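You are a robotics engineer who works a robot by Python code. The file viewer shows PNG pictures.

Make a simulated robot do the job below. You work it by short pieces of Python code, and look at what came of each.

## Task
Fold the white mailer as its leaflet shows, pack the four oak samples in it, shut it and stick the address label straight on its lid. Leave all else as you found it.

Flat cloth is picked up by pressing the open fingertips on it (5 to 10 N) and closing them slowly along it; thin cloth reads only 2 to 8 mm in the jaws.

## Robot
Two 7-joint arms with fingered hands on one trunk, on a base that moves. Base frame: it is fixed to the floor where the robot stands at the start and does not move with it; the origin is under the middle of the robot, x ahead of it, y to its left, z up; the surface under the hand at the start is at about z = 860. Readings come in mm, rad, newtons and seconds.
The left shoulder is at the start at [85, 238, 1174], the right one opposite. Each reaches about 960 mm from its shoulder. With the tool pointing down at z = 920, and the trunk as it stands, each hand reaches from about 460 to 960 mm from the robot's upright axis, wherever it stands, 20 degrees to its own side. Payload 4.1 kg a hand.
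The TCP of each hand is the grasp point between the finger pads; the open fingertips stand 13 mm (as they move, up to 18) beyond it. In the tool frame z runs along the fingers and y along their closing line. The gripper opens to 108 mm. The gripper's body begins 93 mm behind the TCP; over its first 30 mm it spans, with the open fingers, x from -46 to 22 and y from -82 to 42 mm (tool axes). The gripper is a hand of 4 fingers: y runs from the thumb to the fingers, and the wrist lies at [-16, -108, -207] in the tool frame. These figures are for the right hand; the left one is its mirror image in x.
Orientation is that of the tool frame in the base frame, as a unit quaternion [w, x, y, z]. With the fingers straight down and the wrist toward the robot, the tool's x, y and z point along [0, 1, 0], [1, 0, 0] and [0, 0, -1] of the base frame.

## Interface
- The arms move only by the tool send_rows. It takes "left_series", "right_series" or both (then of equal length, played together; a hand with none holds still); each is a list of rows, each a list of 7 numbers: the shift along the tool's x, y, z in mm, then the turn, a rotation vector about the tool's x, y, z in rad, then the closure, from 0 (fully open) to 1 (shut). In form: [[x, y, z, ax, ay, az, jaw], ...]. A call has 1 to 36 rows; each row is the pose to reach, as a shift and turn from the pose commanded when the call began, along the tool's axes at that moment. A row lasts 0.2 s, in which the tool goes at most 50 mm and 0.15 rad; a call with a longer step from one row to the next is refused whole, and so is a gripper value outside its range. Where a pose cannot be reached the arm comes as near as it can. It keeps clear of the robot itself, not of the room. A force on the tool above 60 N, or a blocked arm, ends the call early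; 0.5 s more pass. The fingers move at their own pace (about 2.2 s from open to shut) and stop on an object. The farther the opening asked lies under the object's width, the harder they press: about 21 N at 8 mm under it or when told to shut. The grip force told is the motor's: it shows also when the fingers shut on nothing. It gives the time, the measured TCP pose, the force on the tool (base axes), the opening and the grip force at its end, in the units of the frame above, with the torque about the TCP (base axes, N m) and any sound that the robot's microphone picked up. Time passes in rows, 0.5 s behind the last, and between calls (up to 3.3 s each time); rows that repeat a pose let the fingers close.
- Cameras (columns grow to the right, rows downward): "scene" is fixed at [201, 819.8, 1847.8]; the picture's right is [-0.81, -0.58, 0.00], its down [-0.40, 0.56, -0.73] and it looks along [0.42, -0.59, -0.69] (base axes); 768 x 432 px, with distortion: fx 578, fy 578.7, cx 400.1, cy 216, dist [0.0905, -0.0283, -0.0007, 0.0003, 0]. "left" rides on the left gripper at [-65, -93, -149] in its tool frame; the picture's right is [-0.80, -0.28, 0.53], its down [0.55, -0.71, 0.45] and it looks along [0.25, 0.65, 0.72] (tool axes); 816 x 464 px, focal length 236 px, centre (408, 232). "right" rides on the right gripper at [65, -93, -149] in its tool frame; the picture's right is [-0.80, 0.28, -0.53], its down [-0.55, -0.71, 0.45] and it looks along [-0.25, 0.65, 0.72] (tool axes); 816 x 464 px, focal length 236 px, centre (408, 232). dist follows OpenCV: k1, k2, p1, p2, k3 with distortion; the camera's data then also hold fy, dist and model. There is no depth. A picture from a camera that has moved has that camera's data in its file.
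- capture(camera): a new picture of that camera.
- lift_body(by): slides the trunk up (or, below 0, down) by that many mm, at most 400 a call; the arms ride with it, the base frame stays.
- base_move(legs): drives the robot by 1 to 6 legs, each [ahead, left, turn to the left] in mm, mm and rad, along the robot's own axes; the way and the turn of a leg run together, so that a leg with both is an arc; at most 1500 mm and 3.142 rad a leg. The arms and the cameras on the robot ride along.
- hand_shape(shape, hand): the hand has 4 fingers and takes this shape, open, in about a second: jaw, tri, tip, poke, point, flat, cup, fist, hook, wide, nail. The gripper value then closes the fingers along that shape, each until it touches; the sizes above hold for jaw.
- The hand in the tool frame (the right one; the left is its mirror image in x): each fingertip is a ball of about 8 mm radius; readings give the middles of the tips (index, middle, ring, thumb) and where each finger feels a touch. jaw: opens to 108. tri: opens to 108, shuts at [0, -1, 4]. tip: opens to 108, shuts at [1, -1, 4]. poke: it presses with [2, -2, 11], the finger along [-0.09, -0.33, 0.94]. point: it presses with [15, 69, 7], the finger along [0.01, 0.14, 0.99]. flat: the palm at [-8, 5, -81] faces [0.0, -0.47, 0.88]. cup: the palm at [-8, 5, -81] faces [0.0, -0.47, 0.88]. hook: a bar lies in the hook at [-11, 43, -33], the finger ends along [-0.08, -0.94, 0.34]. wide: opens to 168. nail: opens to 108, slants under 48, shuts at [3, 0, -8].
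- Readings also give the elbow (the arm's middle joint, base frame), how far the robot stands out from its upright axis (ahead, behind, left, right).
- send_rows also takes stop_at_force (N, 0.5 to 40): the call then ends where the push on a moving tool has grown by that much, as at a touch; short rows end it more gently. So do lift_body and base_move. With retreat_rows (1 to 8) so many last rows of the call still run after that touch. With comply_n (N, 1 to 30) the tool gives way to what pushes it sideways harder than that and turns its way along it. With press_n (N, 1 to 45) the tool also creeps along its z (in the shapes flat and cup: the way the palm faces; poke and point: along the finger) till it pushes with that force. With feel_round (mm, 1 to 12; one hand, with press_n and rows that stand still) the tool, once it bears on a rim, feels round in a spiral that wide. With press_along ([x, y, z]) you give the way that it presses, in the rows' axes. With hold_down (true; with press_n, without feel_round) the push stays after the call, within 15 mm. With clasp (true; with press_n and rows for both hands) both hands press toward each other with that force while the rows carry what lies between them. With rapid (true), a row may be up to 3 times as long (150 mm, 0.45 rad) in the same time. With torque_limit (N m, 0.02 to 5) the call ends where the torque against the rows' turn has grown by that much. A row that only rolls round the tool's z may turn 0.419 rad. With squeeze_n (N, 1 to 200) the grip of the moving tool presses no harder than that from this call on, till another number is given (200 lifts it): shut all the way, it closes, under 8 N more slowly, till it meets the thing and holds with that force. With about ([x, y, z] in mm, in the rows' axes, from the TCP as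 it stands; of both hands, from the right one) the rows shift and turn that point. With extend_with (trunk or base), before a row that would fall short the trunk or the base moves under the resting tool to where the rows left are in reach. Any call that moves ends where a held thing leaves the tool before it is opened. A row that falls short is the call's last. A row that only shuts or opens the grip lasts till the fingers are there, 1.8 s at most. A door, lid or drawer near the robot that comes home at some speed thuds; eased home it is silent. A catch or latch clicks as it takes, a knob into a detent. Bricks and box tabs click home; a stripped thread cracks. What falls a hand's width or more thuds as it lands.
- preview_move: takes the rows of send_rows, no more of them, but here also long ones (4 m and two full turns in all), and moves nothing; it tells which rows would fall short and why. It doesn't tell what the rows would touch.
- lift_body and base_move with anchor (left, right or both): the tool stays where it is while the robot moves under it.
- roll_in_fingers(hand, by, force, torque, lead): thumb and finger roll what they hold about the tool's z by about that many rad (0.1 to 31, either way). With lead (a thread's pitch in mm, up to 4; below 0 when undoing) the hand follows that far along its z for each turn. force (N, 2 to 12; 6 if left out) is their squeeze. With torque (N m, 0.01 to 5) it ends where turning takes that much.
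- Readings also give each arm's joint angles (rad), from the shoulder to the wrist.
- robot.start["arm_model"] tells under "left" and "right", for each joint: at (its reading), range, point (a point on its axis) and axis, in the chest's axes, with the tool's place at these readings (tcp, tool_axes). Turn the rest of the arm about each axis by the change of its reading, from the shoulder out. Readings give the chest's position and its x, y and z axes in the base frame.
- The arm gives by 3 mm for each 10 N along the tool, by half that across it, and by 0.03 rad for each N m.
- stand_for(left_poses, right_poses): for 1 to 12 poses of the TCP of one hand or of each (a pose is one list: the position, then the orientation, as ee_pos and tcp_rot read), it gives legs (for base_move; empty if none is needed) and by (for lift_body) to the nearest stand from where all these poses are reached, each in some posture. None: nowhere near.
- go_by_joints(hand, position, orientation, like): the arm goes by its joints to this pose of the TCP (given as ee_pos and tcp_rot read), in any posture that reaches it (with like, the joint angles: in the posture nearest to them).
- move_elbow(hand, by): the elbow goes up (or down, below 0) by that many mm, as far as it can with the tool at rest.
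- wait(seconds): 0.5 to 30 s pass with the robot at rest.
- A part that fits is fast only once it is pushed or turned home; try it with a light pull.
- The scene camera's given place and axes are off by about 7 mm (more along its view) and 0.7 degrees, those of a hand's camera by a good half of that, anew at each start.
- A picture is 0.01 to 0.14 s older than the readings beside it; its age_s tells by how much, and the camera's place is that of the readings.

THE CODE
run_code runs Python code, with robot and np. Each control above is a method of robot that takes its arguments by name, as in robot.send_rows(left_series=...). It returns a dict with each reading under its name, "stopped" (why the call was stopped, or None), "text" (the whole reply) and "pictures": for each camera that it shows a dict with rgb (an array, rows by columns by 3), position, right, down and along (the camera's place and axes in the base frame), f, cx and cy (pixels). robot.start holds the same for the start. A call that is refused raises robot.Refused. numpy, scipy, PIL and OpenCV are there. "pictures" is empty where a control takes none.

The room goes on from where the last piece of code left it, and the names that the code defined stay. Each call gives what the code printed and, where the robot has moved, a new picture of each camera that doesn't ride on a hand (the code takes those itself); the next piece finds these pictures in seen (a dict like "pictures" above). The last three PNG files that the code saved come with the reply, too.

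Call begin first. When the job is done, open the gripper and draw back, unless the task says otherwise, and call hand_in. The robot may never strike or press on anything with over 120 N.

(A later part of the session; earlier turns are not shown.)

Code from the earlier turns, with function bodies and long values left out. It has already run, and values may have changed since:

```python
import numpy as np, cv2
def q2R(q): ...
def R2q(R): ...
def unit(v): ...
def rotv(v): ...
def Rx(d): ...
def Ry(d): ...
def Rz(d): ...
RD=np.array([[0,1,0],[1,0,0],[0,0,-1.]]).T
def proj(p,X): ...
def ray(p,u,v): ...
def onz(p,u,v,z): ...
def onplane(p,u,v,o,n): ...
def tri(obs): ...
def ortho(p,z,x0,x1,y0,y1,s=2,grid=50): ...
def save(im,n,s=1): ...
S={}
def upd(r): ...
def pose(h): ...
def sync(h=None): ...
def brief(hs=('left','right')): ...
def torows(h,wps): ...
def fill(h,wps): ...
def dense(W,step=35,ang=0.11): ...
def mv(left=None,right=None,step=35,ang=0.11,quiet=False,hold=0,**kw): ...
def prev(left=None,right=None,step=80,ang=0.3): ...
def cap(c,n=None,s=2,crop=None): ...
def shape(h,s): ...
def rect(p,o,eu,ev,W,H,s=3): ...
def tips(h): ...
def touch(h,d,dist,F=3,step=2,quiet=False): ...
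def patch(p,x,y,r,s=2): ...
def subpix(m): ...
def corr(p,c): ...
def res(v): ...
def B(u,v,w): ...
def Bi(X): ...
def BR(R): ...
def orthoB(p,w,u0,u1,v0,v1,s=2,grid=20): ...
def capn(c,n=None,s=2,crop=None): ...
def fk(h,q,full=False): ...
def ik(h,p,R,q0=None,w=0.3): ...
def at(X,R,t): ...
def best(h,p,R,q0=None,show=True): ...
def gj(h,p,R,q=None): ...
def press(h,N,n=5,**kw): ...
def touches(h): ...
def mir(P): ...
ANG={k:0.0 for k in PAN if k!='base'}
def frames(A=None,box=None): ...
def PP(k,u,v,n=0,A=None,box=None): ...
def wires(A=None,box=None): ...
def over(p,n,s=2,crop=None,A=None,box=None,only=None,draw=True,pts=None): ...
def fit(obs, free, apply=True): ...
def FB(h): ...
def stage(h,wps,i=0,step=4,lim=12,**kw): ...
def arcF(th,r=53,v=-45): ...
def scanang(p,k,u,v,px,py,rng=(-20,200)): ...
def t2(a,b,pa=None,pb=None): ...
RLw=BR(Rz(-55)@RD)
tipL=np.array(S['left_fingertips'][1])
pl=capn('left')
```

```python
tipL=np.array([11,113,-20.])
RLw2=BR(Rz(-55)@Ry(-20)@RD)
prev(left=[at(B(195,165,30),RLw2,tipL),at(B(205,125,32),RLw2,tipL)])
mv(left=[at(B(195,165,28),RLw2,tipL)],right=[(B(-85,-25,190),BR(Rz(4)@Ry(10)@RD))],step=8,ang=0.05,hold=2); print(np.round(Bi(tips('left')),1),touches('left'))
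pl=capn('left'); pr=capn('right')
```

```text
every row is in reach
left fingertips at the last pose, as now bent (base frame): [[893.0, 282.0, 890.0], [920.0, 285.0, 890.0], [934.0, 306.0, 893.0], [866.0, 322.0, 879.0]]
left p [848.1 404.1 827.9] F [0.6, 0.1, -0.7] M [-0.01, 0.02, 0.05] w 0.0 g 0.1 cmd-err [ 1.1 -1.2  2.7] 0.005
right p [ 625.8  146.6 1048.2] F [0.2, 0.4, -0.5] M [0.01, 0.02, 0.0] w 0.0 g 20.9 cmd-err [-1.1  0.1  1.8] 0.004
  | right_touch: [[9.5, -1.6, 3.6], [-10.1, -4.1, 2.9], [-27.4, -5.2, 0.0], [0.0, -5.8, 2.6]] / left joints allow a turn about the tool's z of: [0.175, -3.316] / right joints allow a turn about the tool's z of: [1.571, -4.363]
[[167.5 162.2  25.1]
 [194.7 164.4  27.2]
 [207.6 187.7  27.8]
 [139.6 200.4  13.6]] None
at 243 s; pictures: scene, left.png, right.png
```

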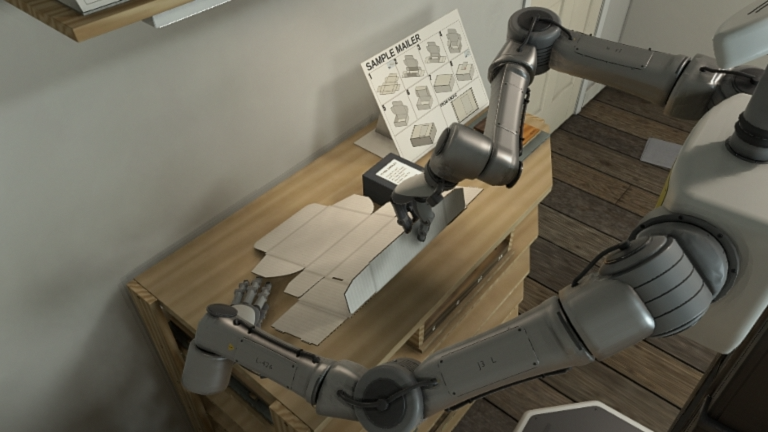

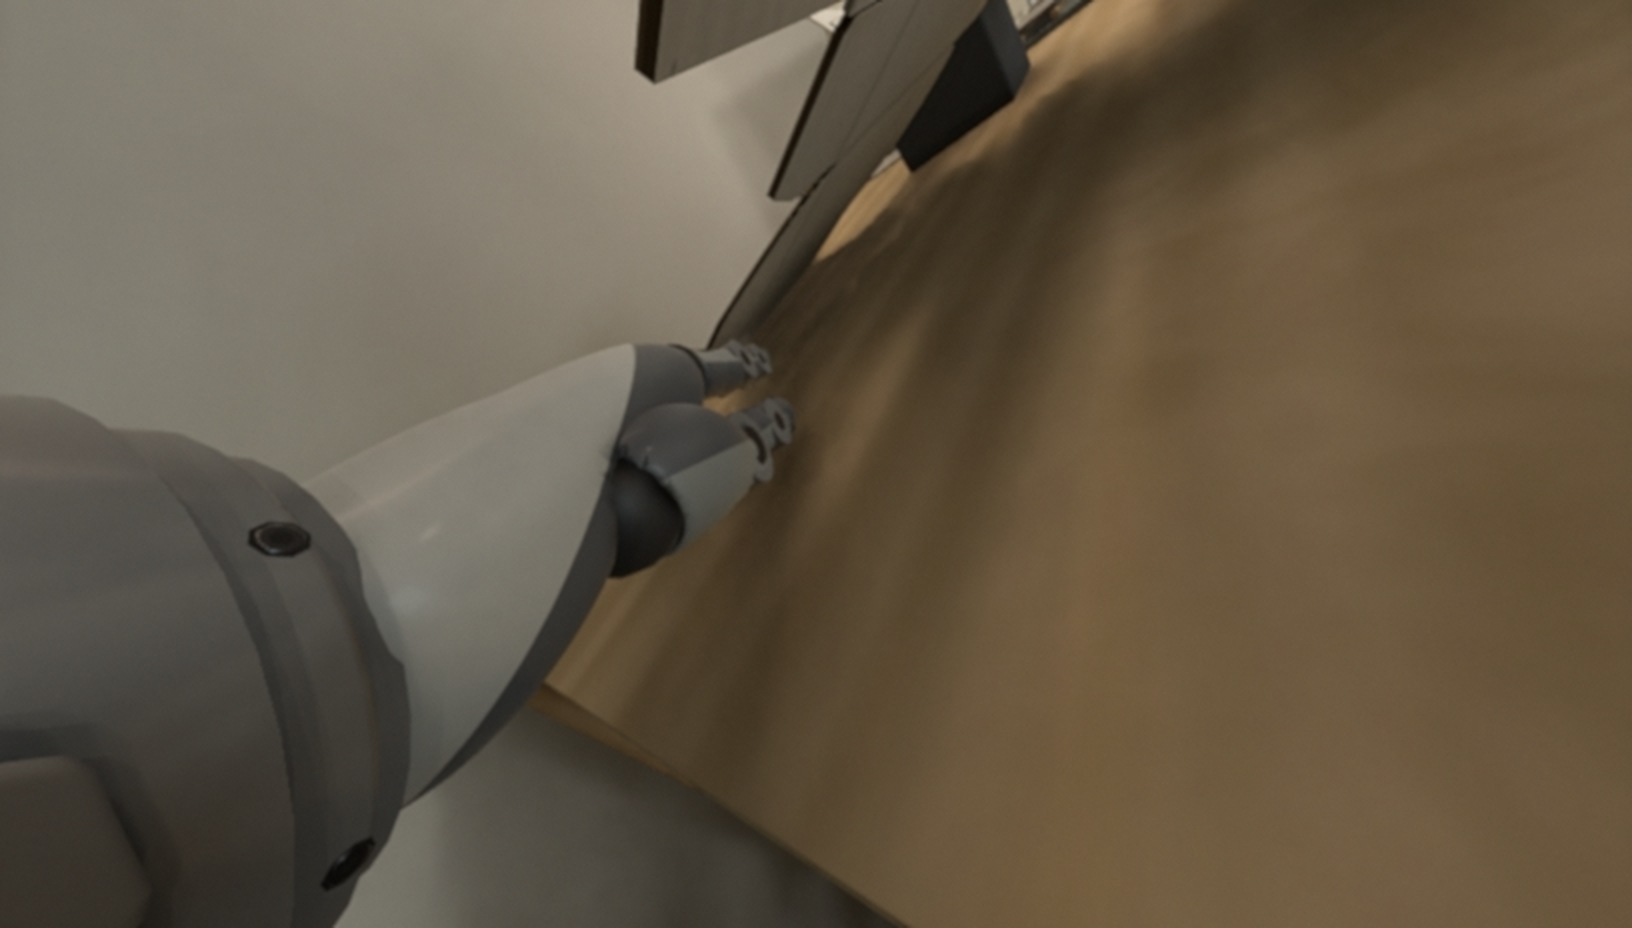

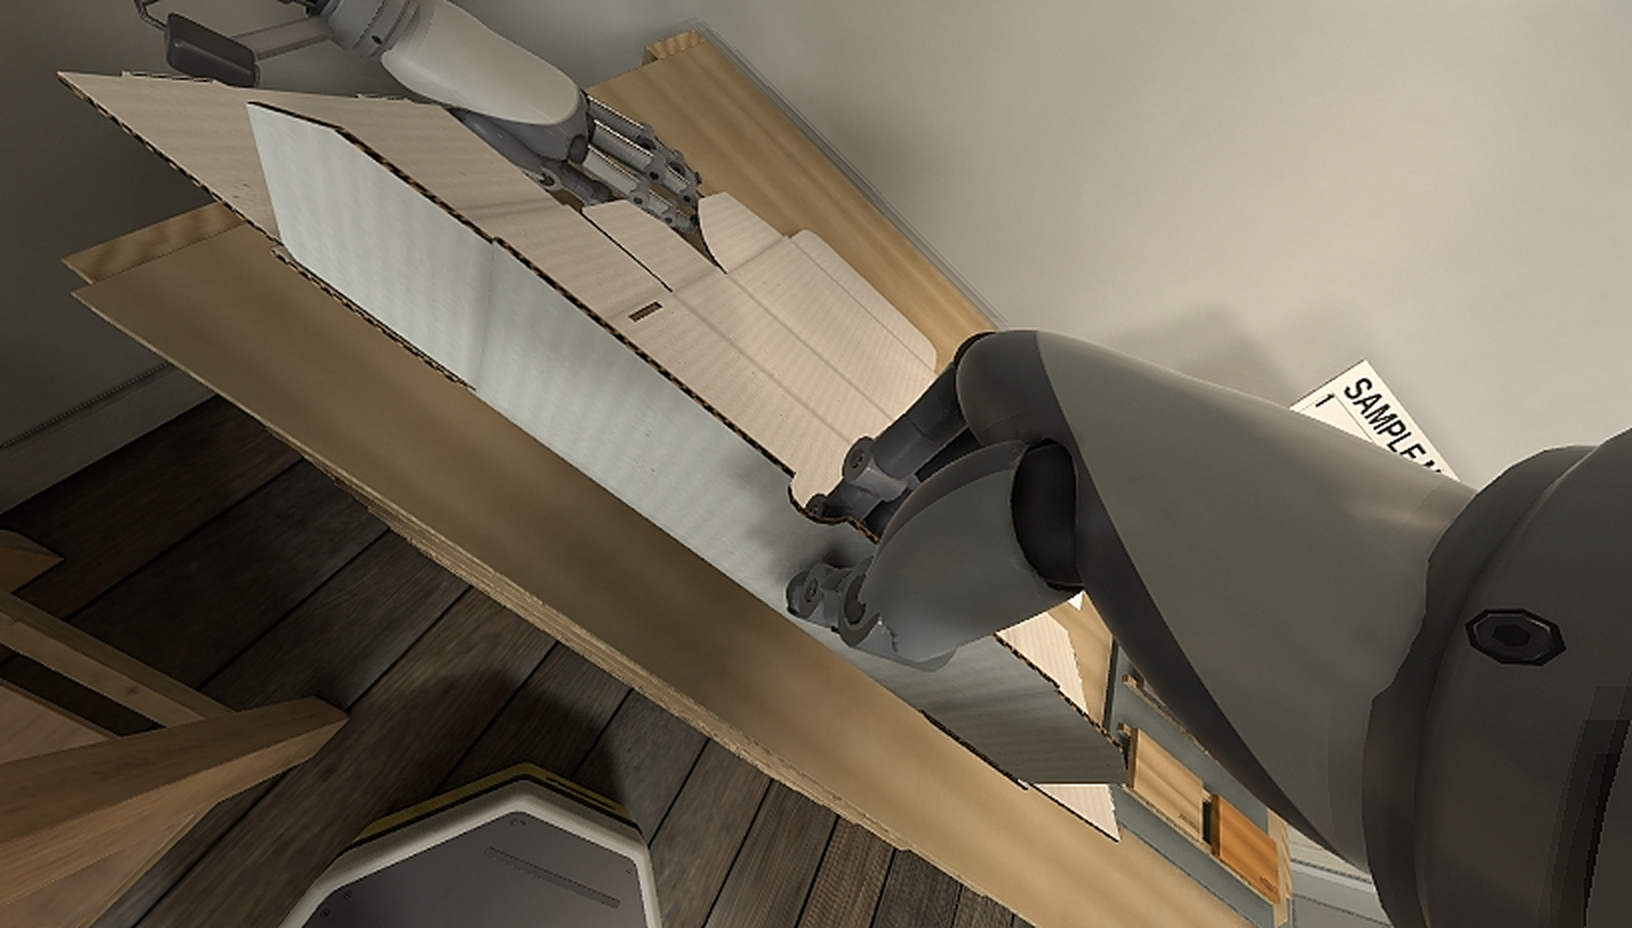

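```python
print(np.round(Bi(pl['position'])))
mv(left=[at(B(197,152,28),RLw2,tipL),at(B(200,145,30),RLw2,tipL),at(B(207,125,36),RLw2,tipL)],right=[(B(-86,-25,180),BR(Rz(4)@Ry(9)@RD)),(B(-95,-25,110),BR(Rz(4)@Ry(3)@RD)),(B(-102,-25,42),BR(Rz(4)@Ry(-3)@RD))],step=8,ang=0.05,hold=2); print(np.round(Bi(tips('left')),1),touches('left'))
pl=capn('left'); pr=capn('right')
```

```text
[ -6. 317.  79.]
left p [859.6 362.  839.7] F [-0.5, -0.3, -1.0] M [0.01, 0.04, 0.0] w 0.0 g 0.2 cmd-err [-0.1  0.5 -1.1] 0.006
right p [608.2 147.6 901.4] F [-0.5, 0.7, 0.6] M [0.04, -0.04, -0.13] w 0.0 g 20.8 cmd-err [-0.5 -0.3  0.6] 0.004
  | left_touch: [-, [7.6, 105.7, -37.2], -, -] / right_touch: [[9.1, -2.6, 5.3], [-8.0, -5.2, 2.9], [-26.6, -9.8, -1.4], [-1.3, -7.3, 2.3]] / left joints allow a turn about the tool's z of: [0.349, -2.618] / right joints allow a turn about the tool's z of: [1.047, -3.665]
[[180.6 120.6  37.1]
 [207.7 123.4  37.1]
 [221.3 146.3  39. ]
 [153.2 158.9  25.5]] [None, [197.3, 133.0, 50.5], None, None]
at 248 s; pictures: scene, left.png, right.png
```

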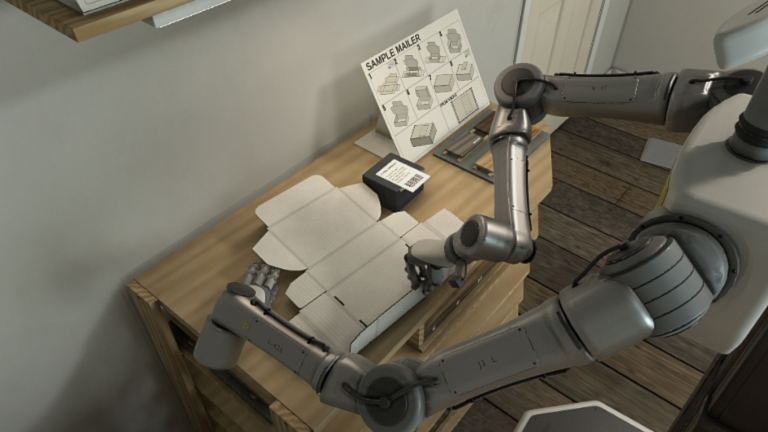

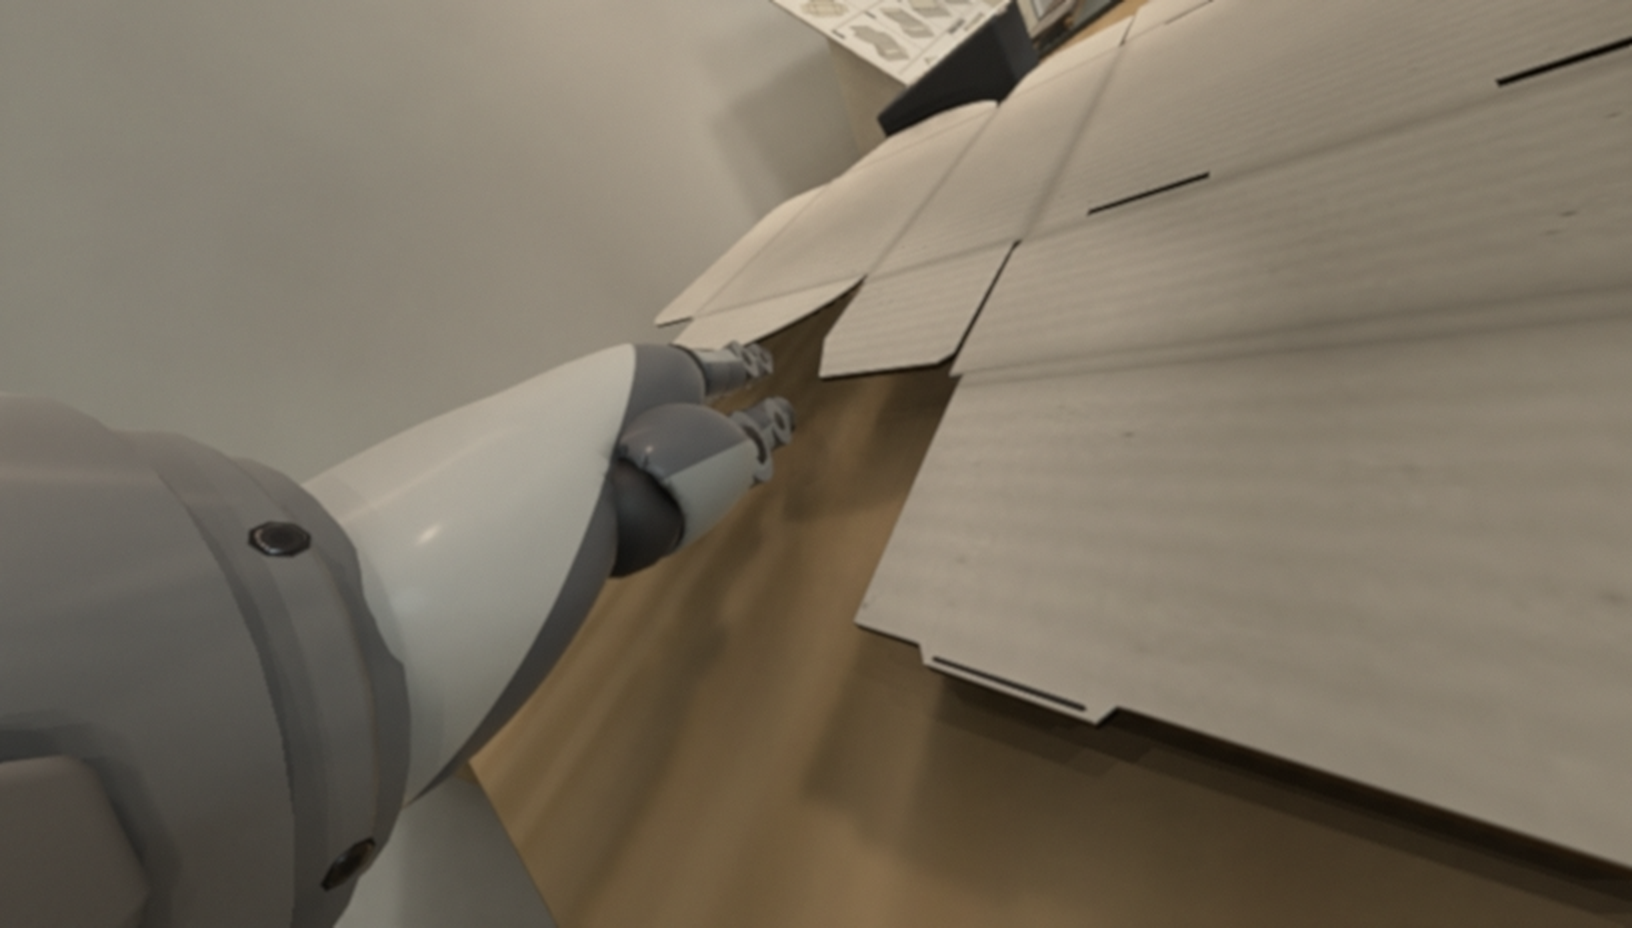

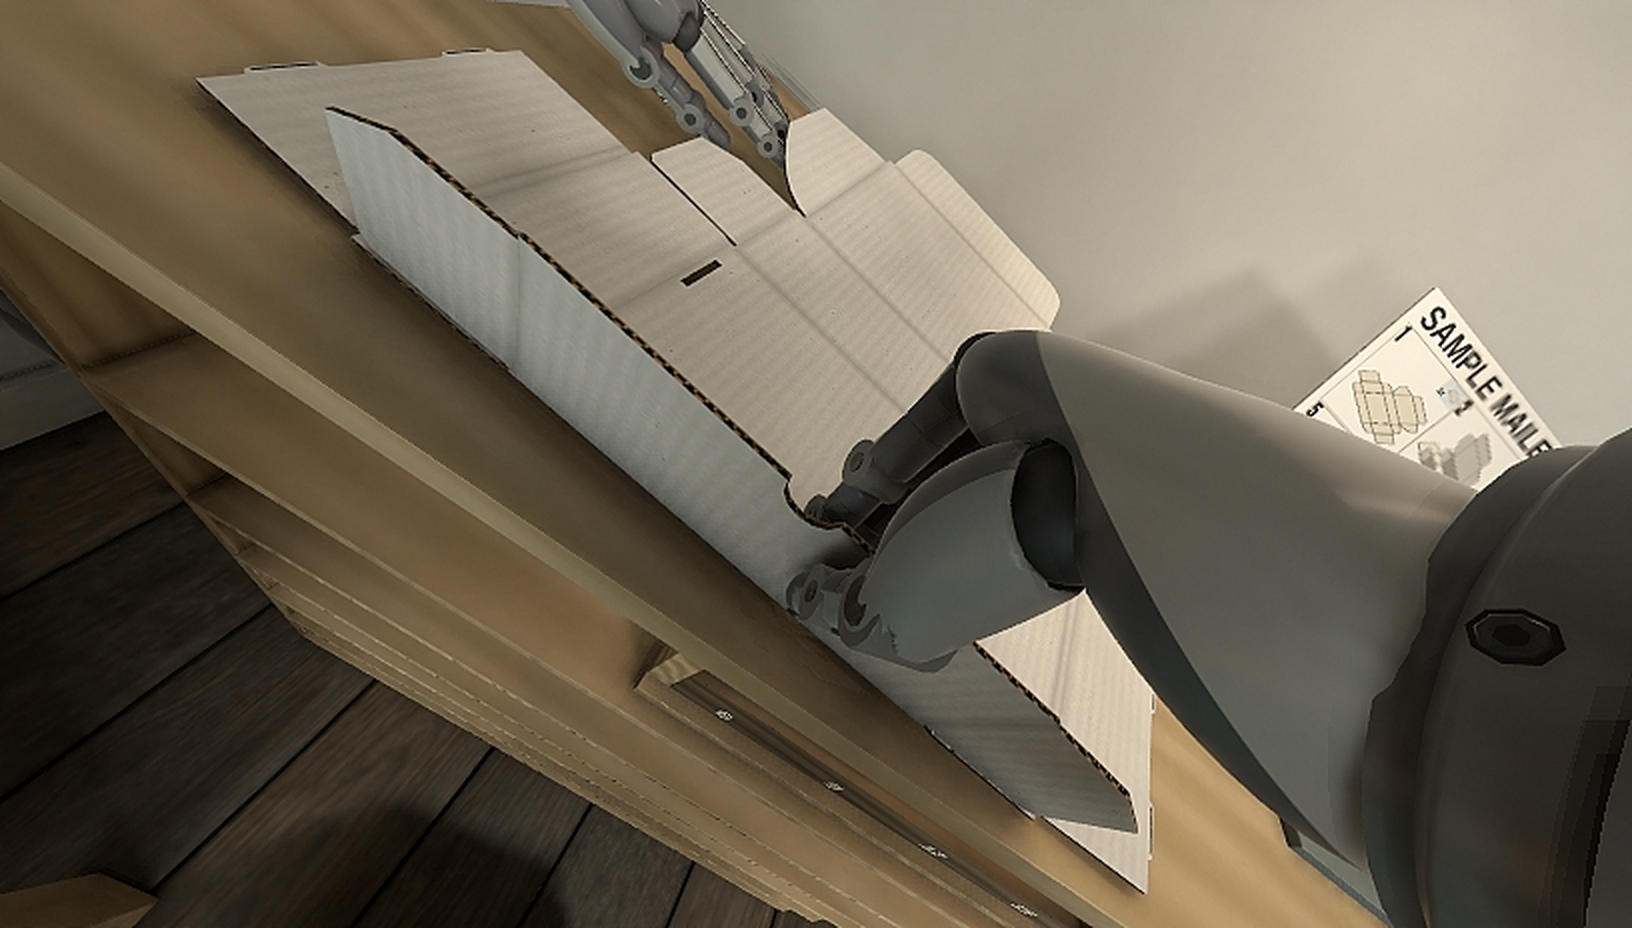

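```python
RLw3=BR(Rz(-55)@Ry(-40)@RD)
prev(left=[at(B(205,135,78),RLw3,tipL),at(B(215,110,80),RLw3,tipL)])
mv(left=[at(B(206,132,58),BR(Rz(-55)@Ry(-32)@RD),tipL),at(B(205,135,78),RLw3,tipL)],right=[(B(-102,-22,41),BR(Rz(7)@Ry(-6)@RD)),(B(-103,-20,40),BR(Rz(11)@Ry(-9)@RD))],step=5,ang=0.04,hold=3); print(np.round(Bi(tips('left')),1),touches('left'))
pl=capn('left'); pr=capn('right')
```

```text
every row is in reach
left fingertips at the last pose, as now bent (base frame): [[904.0, 265.0, 937.0], [931.0, 268.0, 941.0], [945.0, 290.0, 940.0], [881.0, 299.0, 910.0]]
left p [871.3 350.4 850.9] F [0.7, 0.4, -0.2] M [-0.07, 0.02, -0.01] w 0.0 g 0.0 cmd-err [ 0.5  0.6 -0.9] 0.005
right p [608.3 152.  898.6] F [0.2, -0.6, 1.3] M [0.01, -0.04, -0.12] w 0.0 g 21.3 cmd-err [-1.4  0.4  1.4] 0.003
  | left_touch: [[-15.2, 76.6, -61.5], -, -, -] / right_touch: [[9.2, -1.2, 5.4], [-8.4, -4.7, 3.8], [-26.0, -9.3, -0.9], [-0.2, -7.0, 2.1]] / left joints allow a turn about the tool's z of: [0.0, -0.698] / right joints allow a turn about the tool's z of: [1.047, -3.84]
[[178.  129.8  78.4]
 [205.7 133.9  75.8]
 [218.4 156.1  77.5]
 [154.7 162.6  47.6]] [[151.8, 164.0, 87.2], None, None, None]
at 252 s; pictures: scene, left.png, right.png
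```

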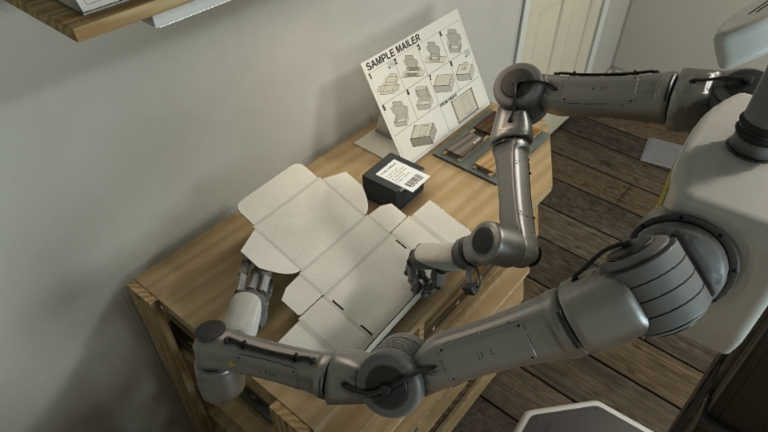

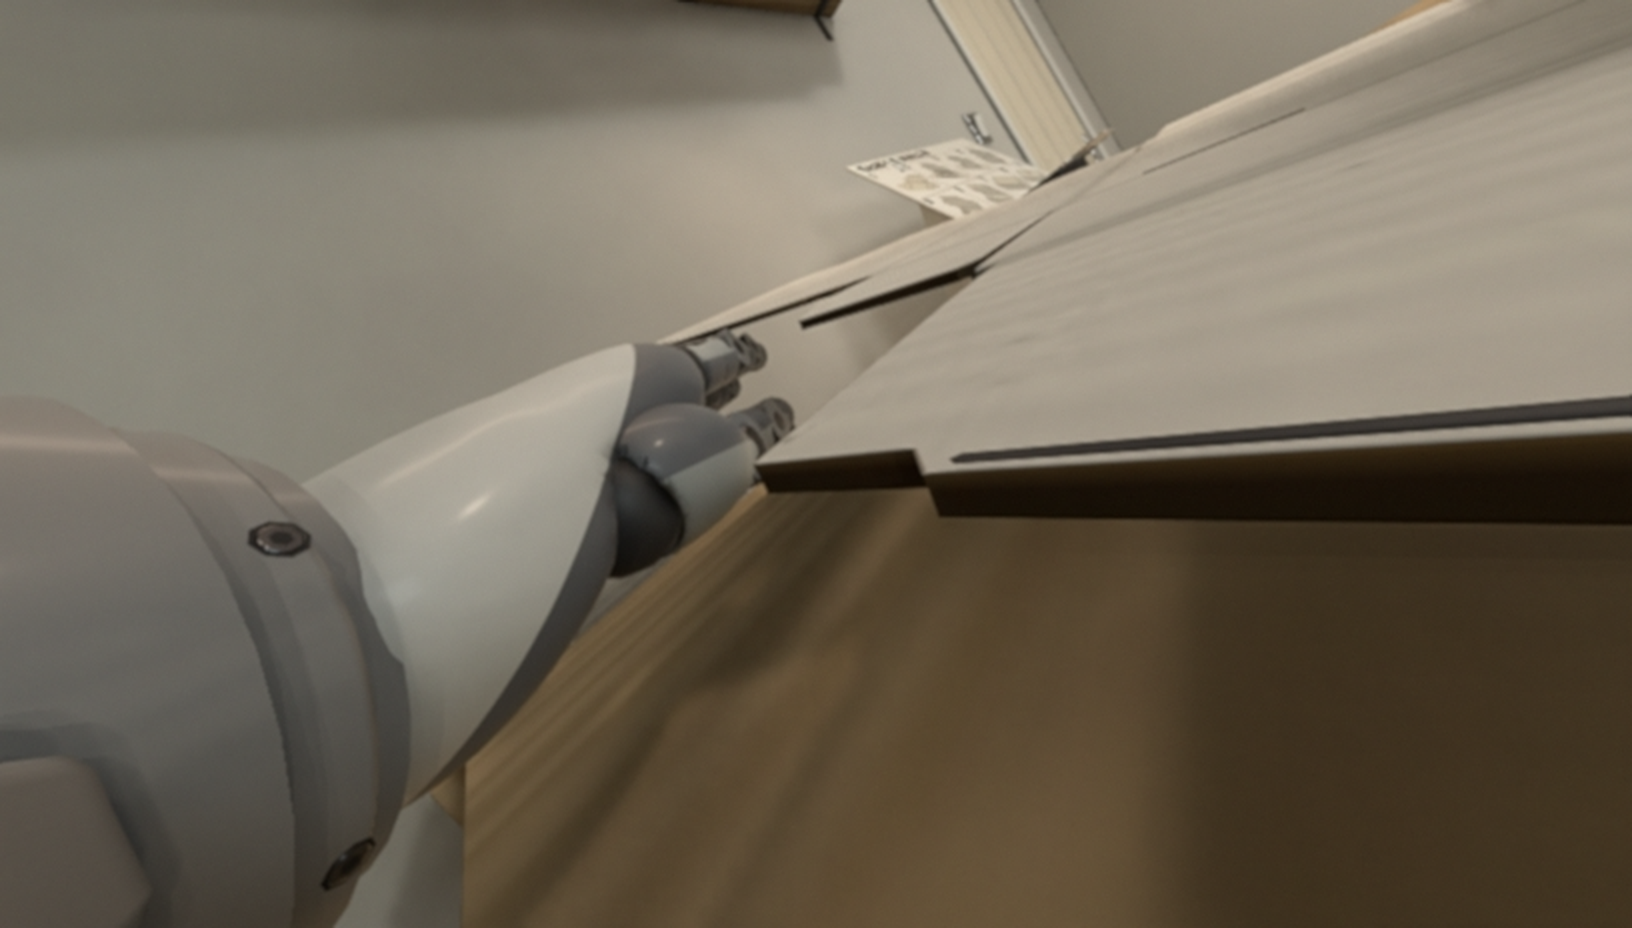

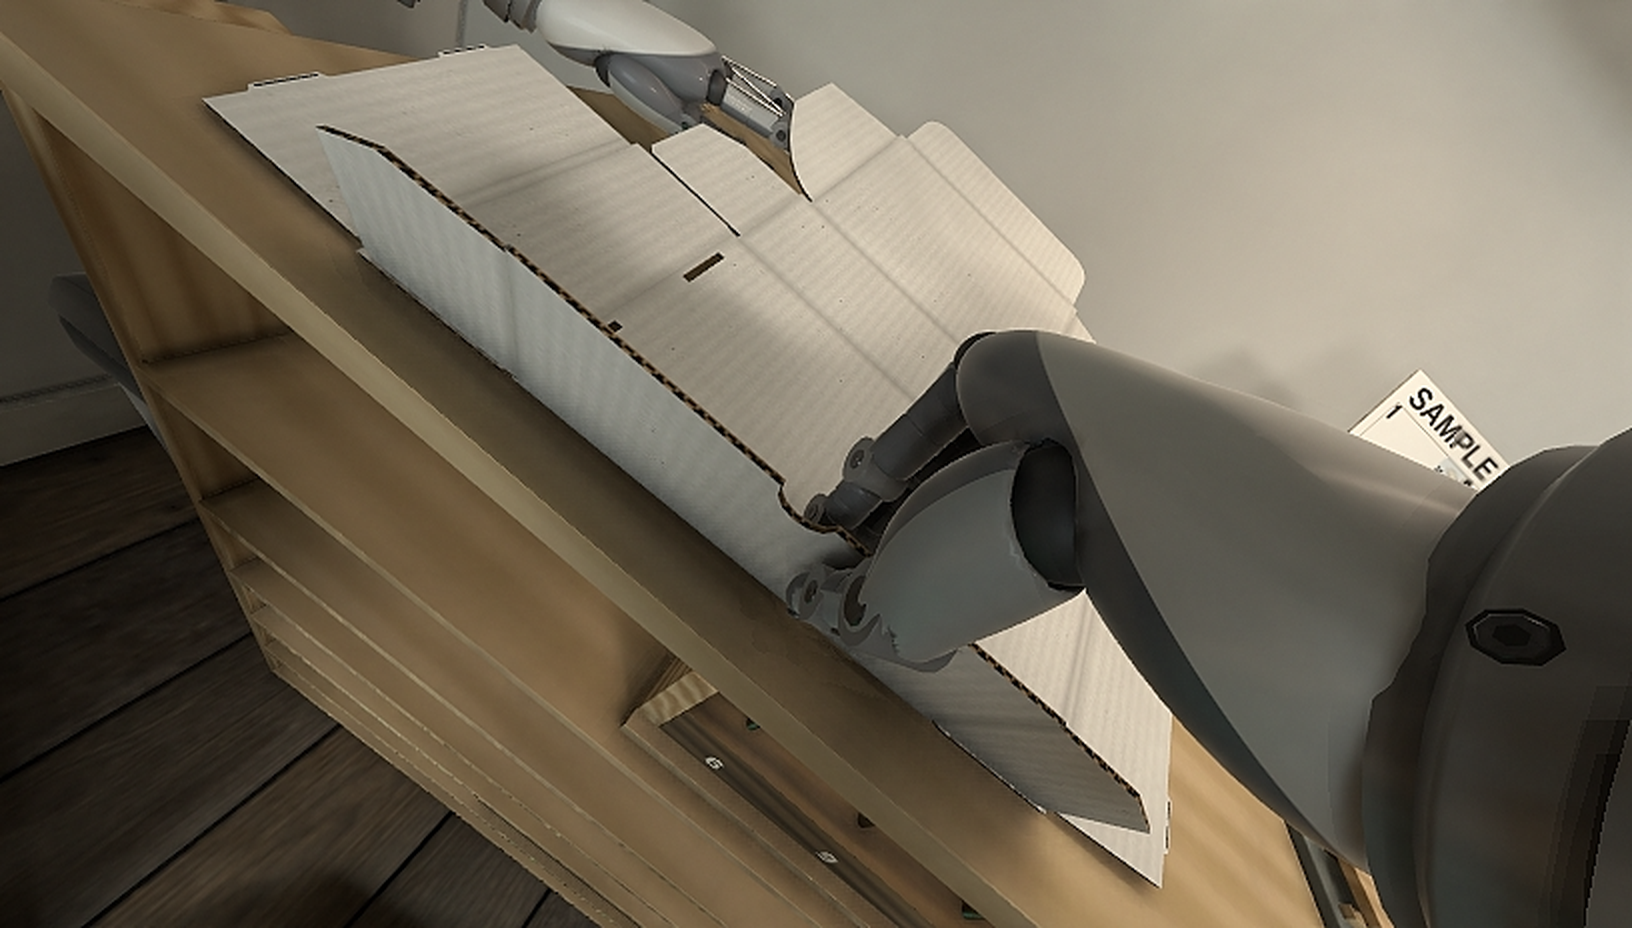

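```python
best('left',*at(B(225,135,78),RLw3,tipL),q0=S['left_joint angles']); print(S['left_joint angles'])
prev(left=[at(B(225,138,80),RLw3,tipL)])
mv(right=[(None,None,0.55)],hold=4,step=5)
mv(right=[(B(-95,-20,70),BR(Rz(3)@RD),0.0)],hold=5,step=5)
pl=capn('left',s=0); pr=capn('right'); print(touches('left'))
```

```text
left [ 0.87  0.54  0.31  0.37  1.56 -1.36 -1.73] err 6.4 0.016 margin 0.33 j 4 elbow [ 510.  395. 1101.] wrist [781. 536. 943.]
[0.717, 0.613, -0.024, 0.648, 1.913, -1.267, -1.613]
left hand would fall short: row 1 (row 1: the arm is stretched; short by 9.0 mm and 0.0 rad; the last pose is in reach with the trunk moved by -50.0 mm; with extend_with the robot looks for a place from which the rows are in reach)
left fingertips at the last pose, as now bent (base frame): [[915.0, 293.0, 940.0], [942.0, 295.0, 938.0], [956.0, 317.0, 940.0], [892.0, 327.0, 910.0]]
right p [608.3 152.2 898.2] F [0.4, -0.1, 0.3] M [-0.03, -0.02, 0.03] w 48.6 g 0.1 cmd-err [-1.4  0.2  1.8] 0.003
  | left_touch: [[-14.9, 79.4, -61.1], -, -, -] / right joints allow a turn about the tool's z of: [1.047, -3.84]
right p [614.5 151.7 931. ] F [0.1, -0.7, 0.6] M [0.0, -0.01, -0.02] w 103.4 g 0.1 cmd-err [ 0.4  0.4 -1. ] 0.006
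  | left_touch: [[-15.5, 96.4, -43.7], -, -, -] / right joints allow a turn about the tool's z of: [1.047, -3.665]
[[167.0, 141.8, 86.7], None, None, None]
at 258 s; pictures: scene, right.png
```

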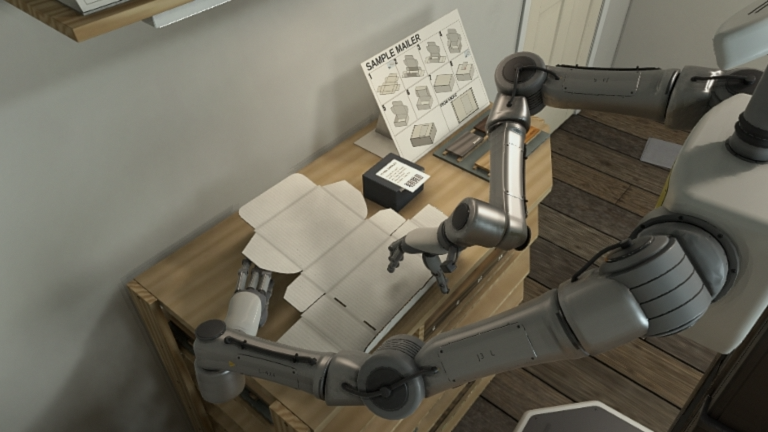

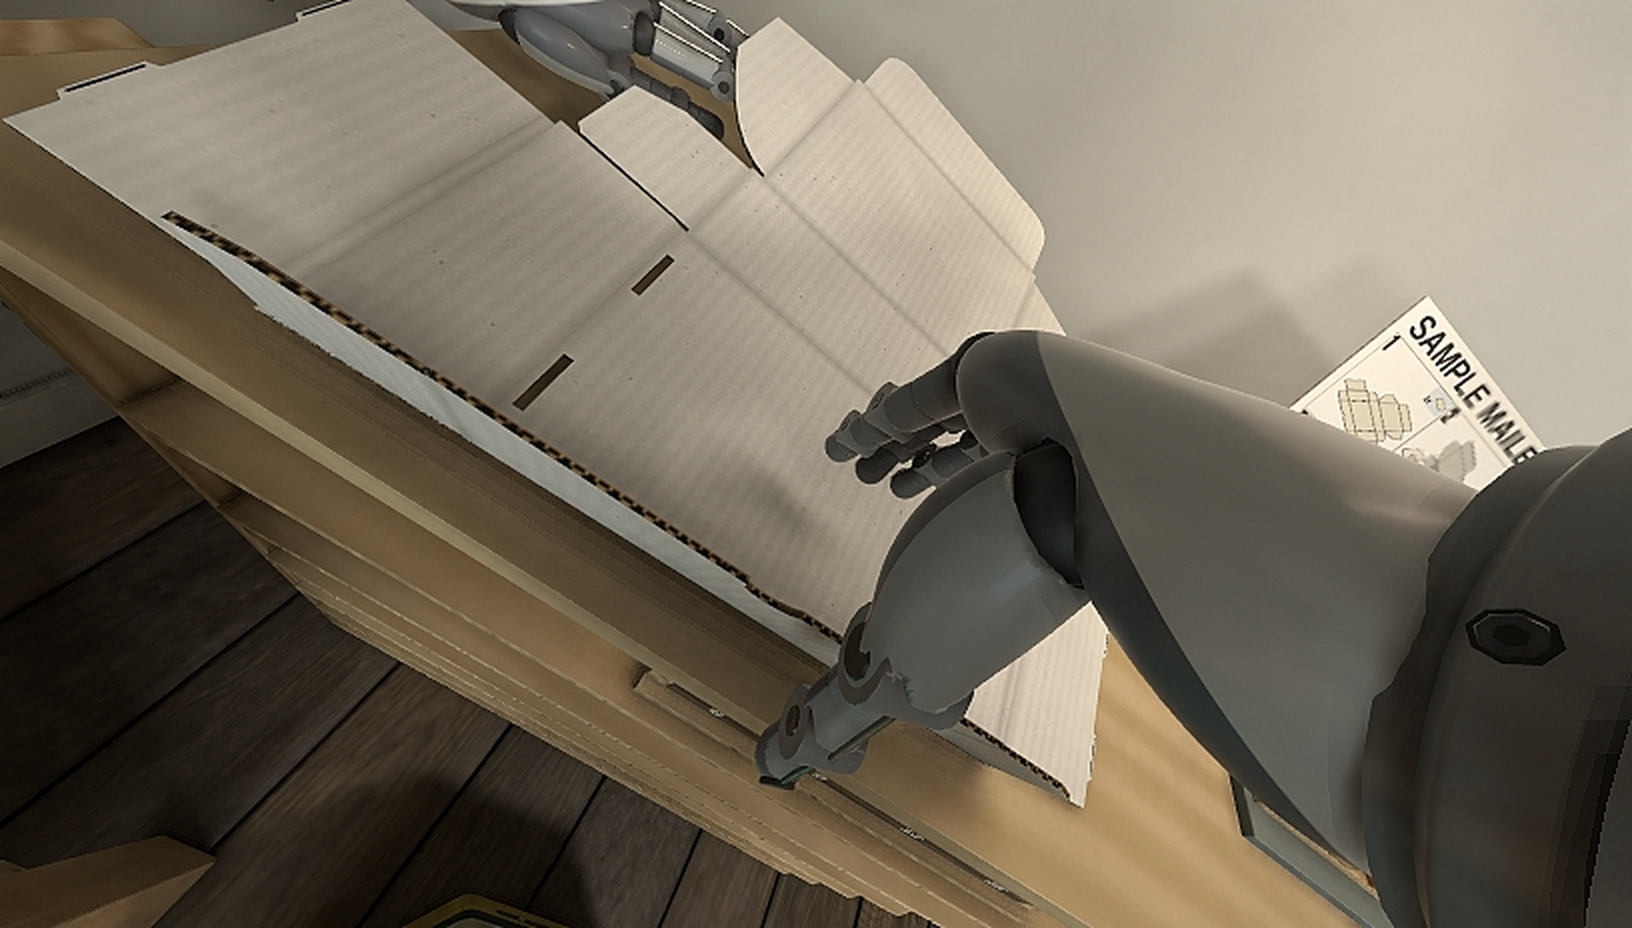

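```python
RH=BR(Rz(3)@Ry(2)@RD@Ry(4))
print(np.round((np.array(S['right_fingertips'])@RH.T)[:,2],1))
mv(right=[(B(-97,40,70),RH)],step=15,quiet=True)
for w in (40,30,22):
    mv(right=[(B(-97,40,w),RH)],step=3,hold=1,quiet=True); print(w,FB('right'),touches('right'),FB('left'),touches('left'))
press('right',16,8,hold_down=True); print(touches('right'),touches('left'))
pl=capn('left'); pr=capn('right')
```

```text
[-4.9 -6.5 -4.8 -0.5]
40 [0.1 0.2 1.3] [None, [-32.2, 30.0, 22.6], None, None] [ 0.2 -0.2 -1.2] [[153.7, 161.5, 90.2], None, None, None]
30 [ 0.2 -1.5  4.9] [None, [-30.6, 30.2, 16.1], None, None] [-0.3  0.2 -1.8] [[159.5, 153.2, 86.3], None, None, None]
22 [1.  0.9 8. ] [None, [-29.4, 30.8, 11.6], None, None] [ 0.8  1.  -2.8] [[163.0, 141.7, 95.5], None, None, None]
right p [618.5 212.6 876.8] F [-0.3, -1.7, 15.0] M [-0.2, -0.89, -0.05] w 102.9 g 0.2 cmd-err [0. 0. 0.] 0.0
  | left_touch: [[-17.9, 96.4, -44.7], -, -, -] / right_touch: [-, [-14.2, 64.1, 13.0], -, -] / right joints allow a turn about the tool's z of: [1.396, -3.142]
[None, [-29.2, 30.6, 2.6], None, None] [[164.5, 141.0, 87.2], None, None, None]
at 268 s; pictures: scene, left.png, right.png
```

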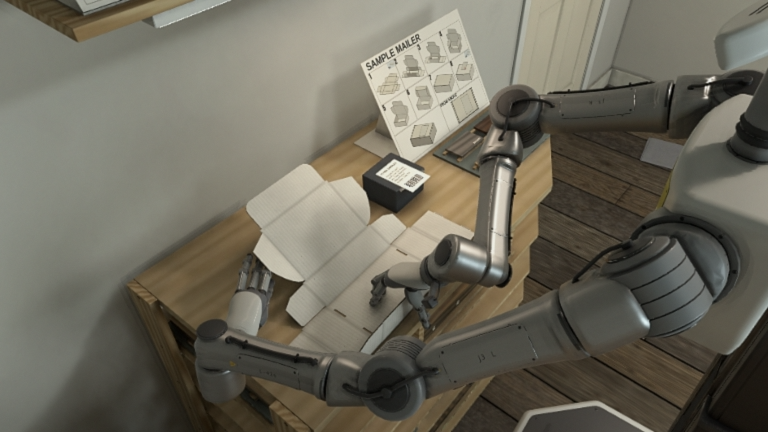

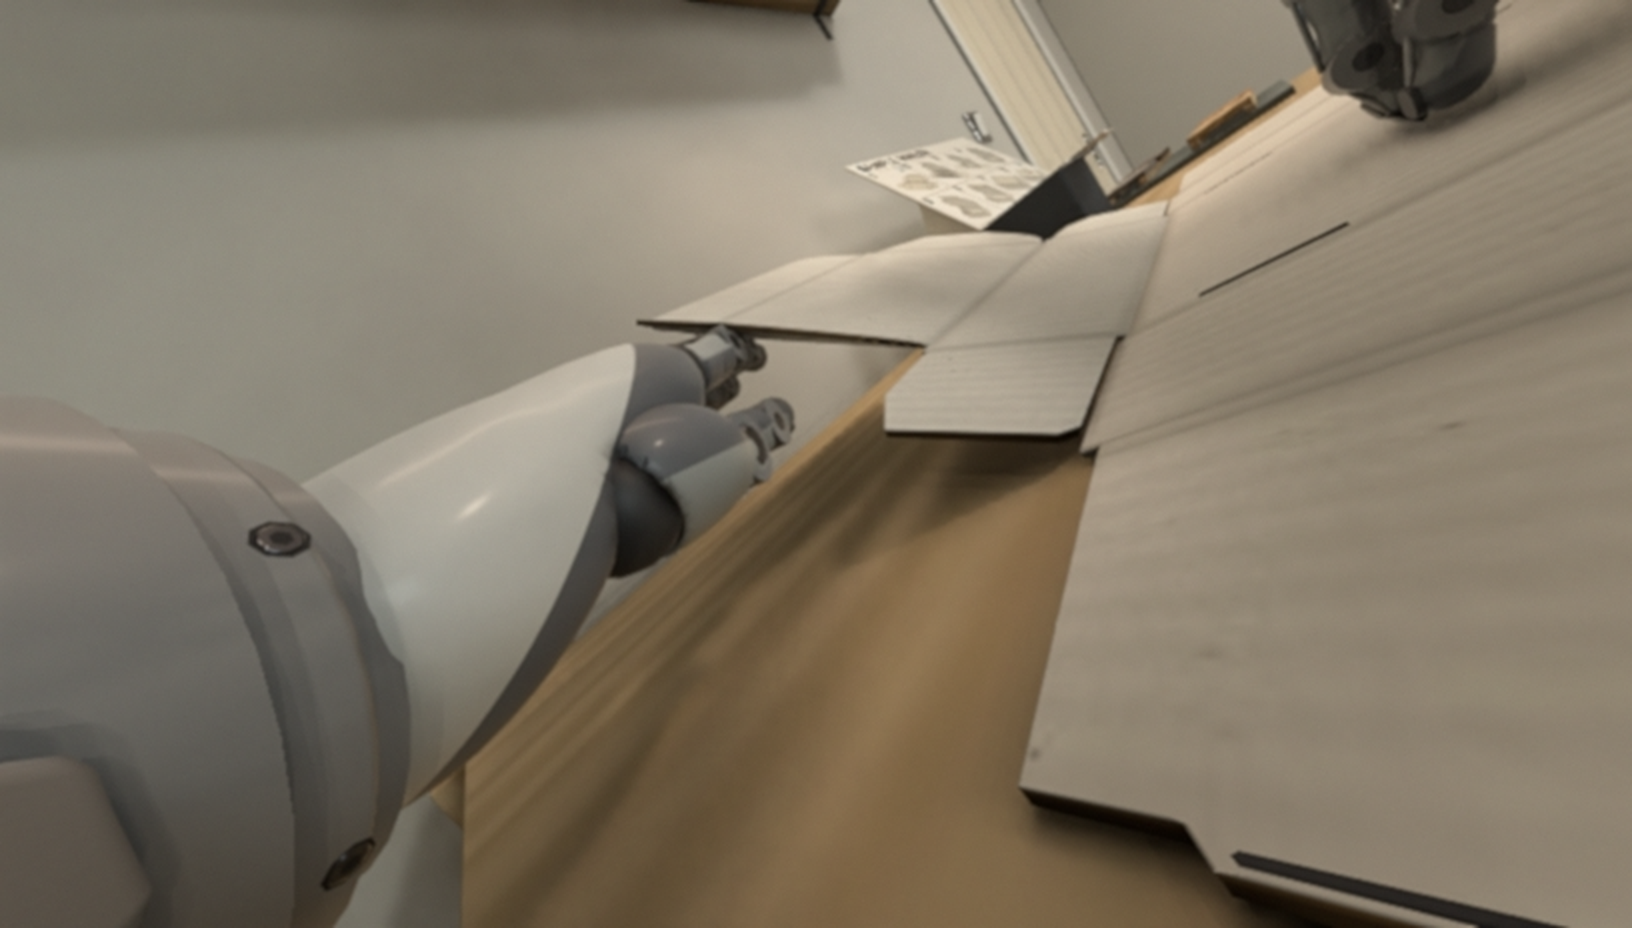

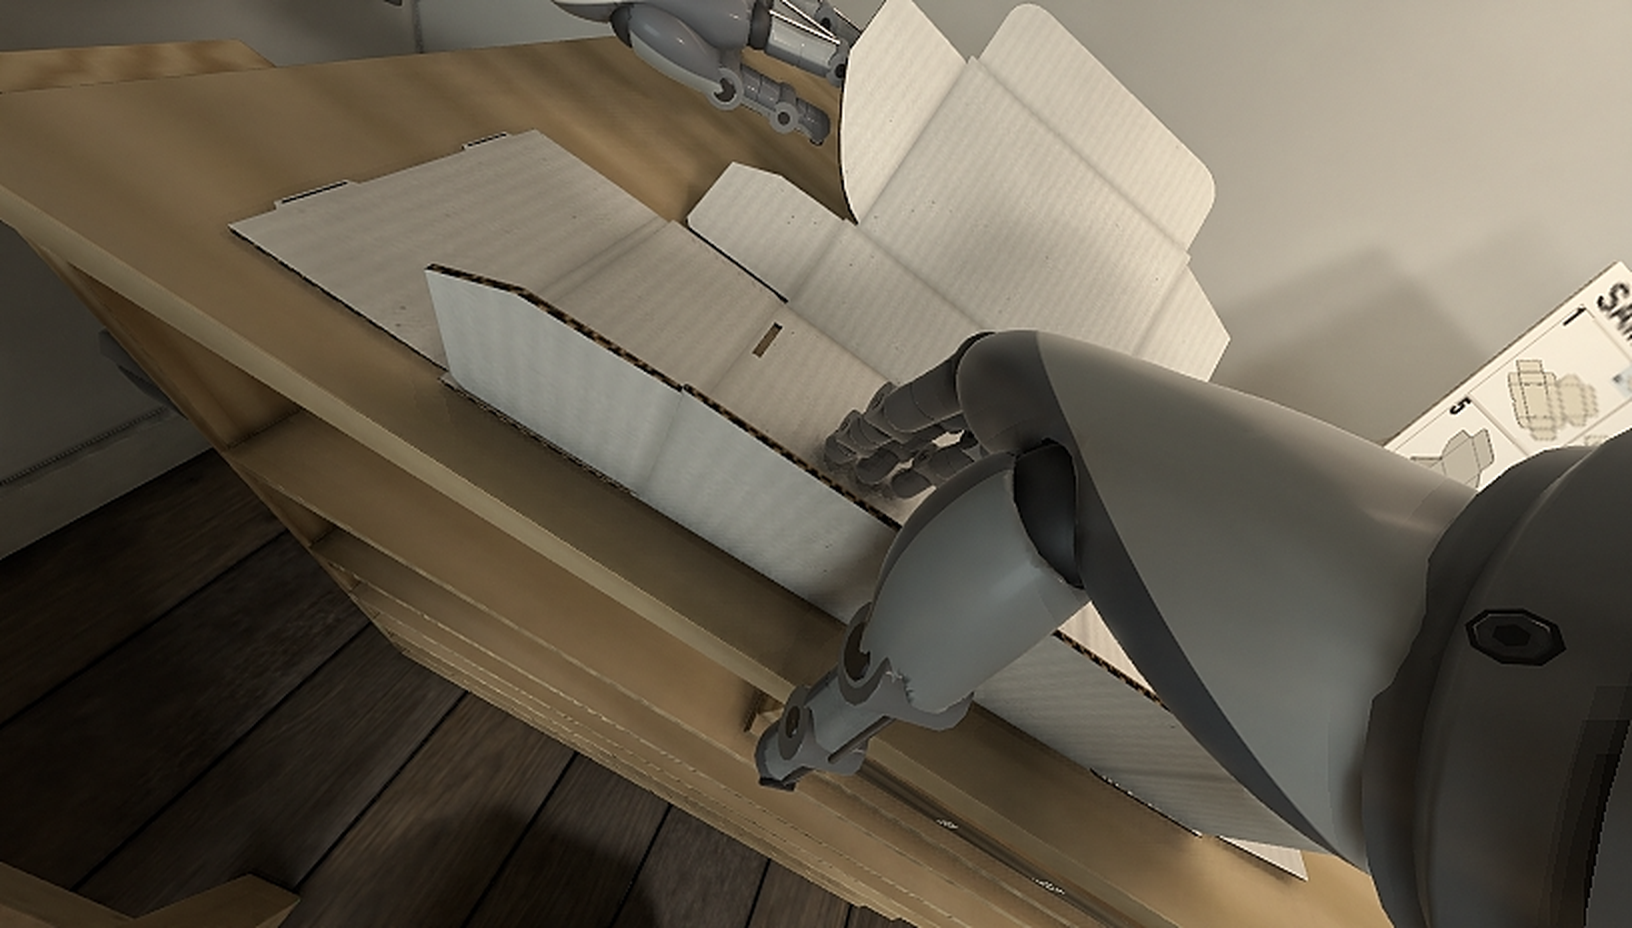

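```python
def O(p,k,u,v,x,y,s=2): return (p,k,u,v,(x+0.5)/s-0.5,(y+0.5)/s-0.5)
ANG['K']=30
fit([O(pr,'Il',-68,262,230,227),O(pr,'Il',68,262,537,131),O(pr,'base',54,108.5,777,325),O(pr,'base',24,108.5,757,354),O(pr,'Ir',-68,-262,1306,878),O(pl,'Il',68,262,1020,786),O(pl,'base',54,108.5,1200,294),O(pl,'base',24,108.5,1348,223),
 O(pr,'EKl',127,182,733,162),O(pl,'EKl',127,182,885,431),O(pr,'L',289,105,972,57),O(pr,'L',289,-105,1190,254),O(pr,'L',147,105,858,222),O(pl,'L',147,105,925,345),O(pr,'Wl',209,167.5,851,48),O(pr,'Wr',262,-167.5,1229,337),O(pr,'F',-145,112,686,386),O(pr,'EFl',-127,182,433,265)],['x','y','a','K','L','Wl','F'])
over(pr,'a'); print(np.round(Bi(tips('left')),1),touches('left'),touches('right'))
```

```text
{'x': 682.9, 'y': 168.1, 'a': -1.7, 'K': 25.9, 'L': 7.8, 'Wl': 25.5, 'F': 84.5} res [ 2.9 -1.3  1.  -0.6  2.3  0.2  1.4  0.5 -4.4 -0.5  0.4  1.7  1.3 -0.9
  0.2 -1.1  1.2  0.2 -0.6  0.4 -0.1  0.1 -0.1  1.8  0.9  0.8  0.  -0.4
 -0.  -0.   1.2  0.3  2.3  0.3 -2.  -0.8]
[[208.2 129.3  78.3]
 [234.8 132.7  75.9]
 [247.8 154.7  77.5]
 [184.1 161.8  47.8]] [[193.6, 140.2, 87.2], None, None, None] [None, [-1.2, 31.8, 2.6], None, None]
at 268 s; pictures: a.png
```

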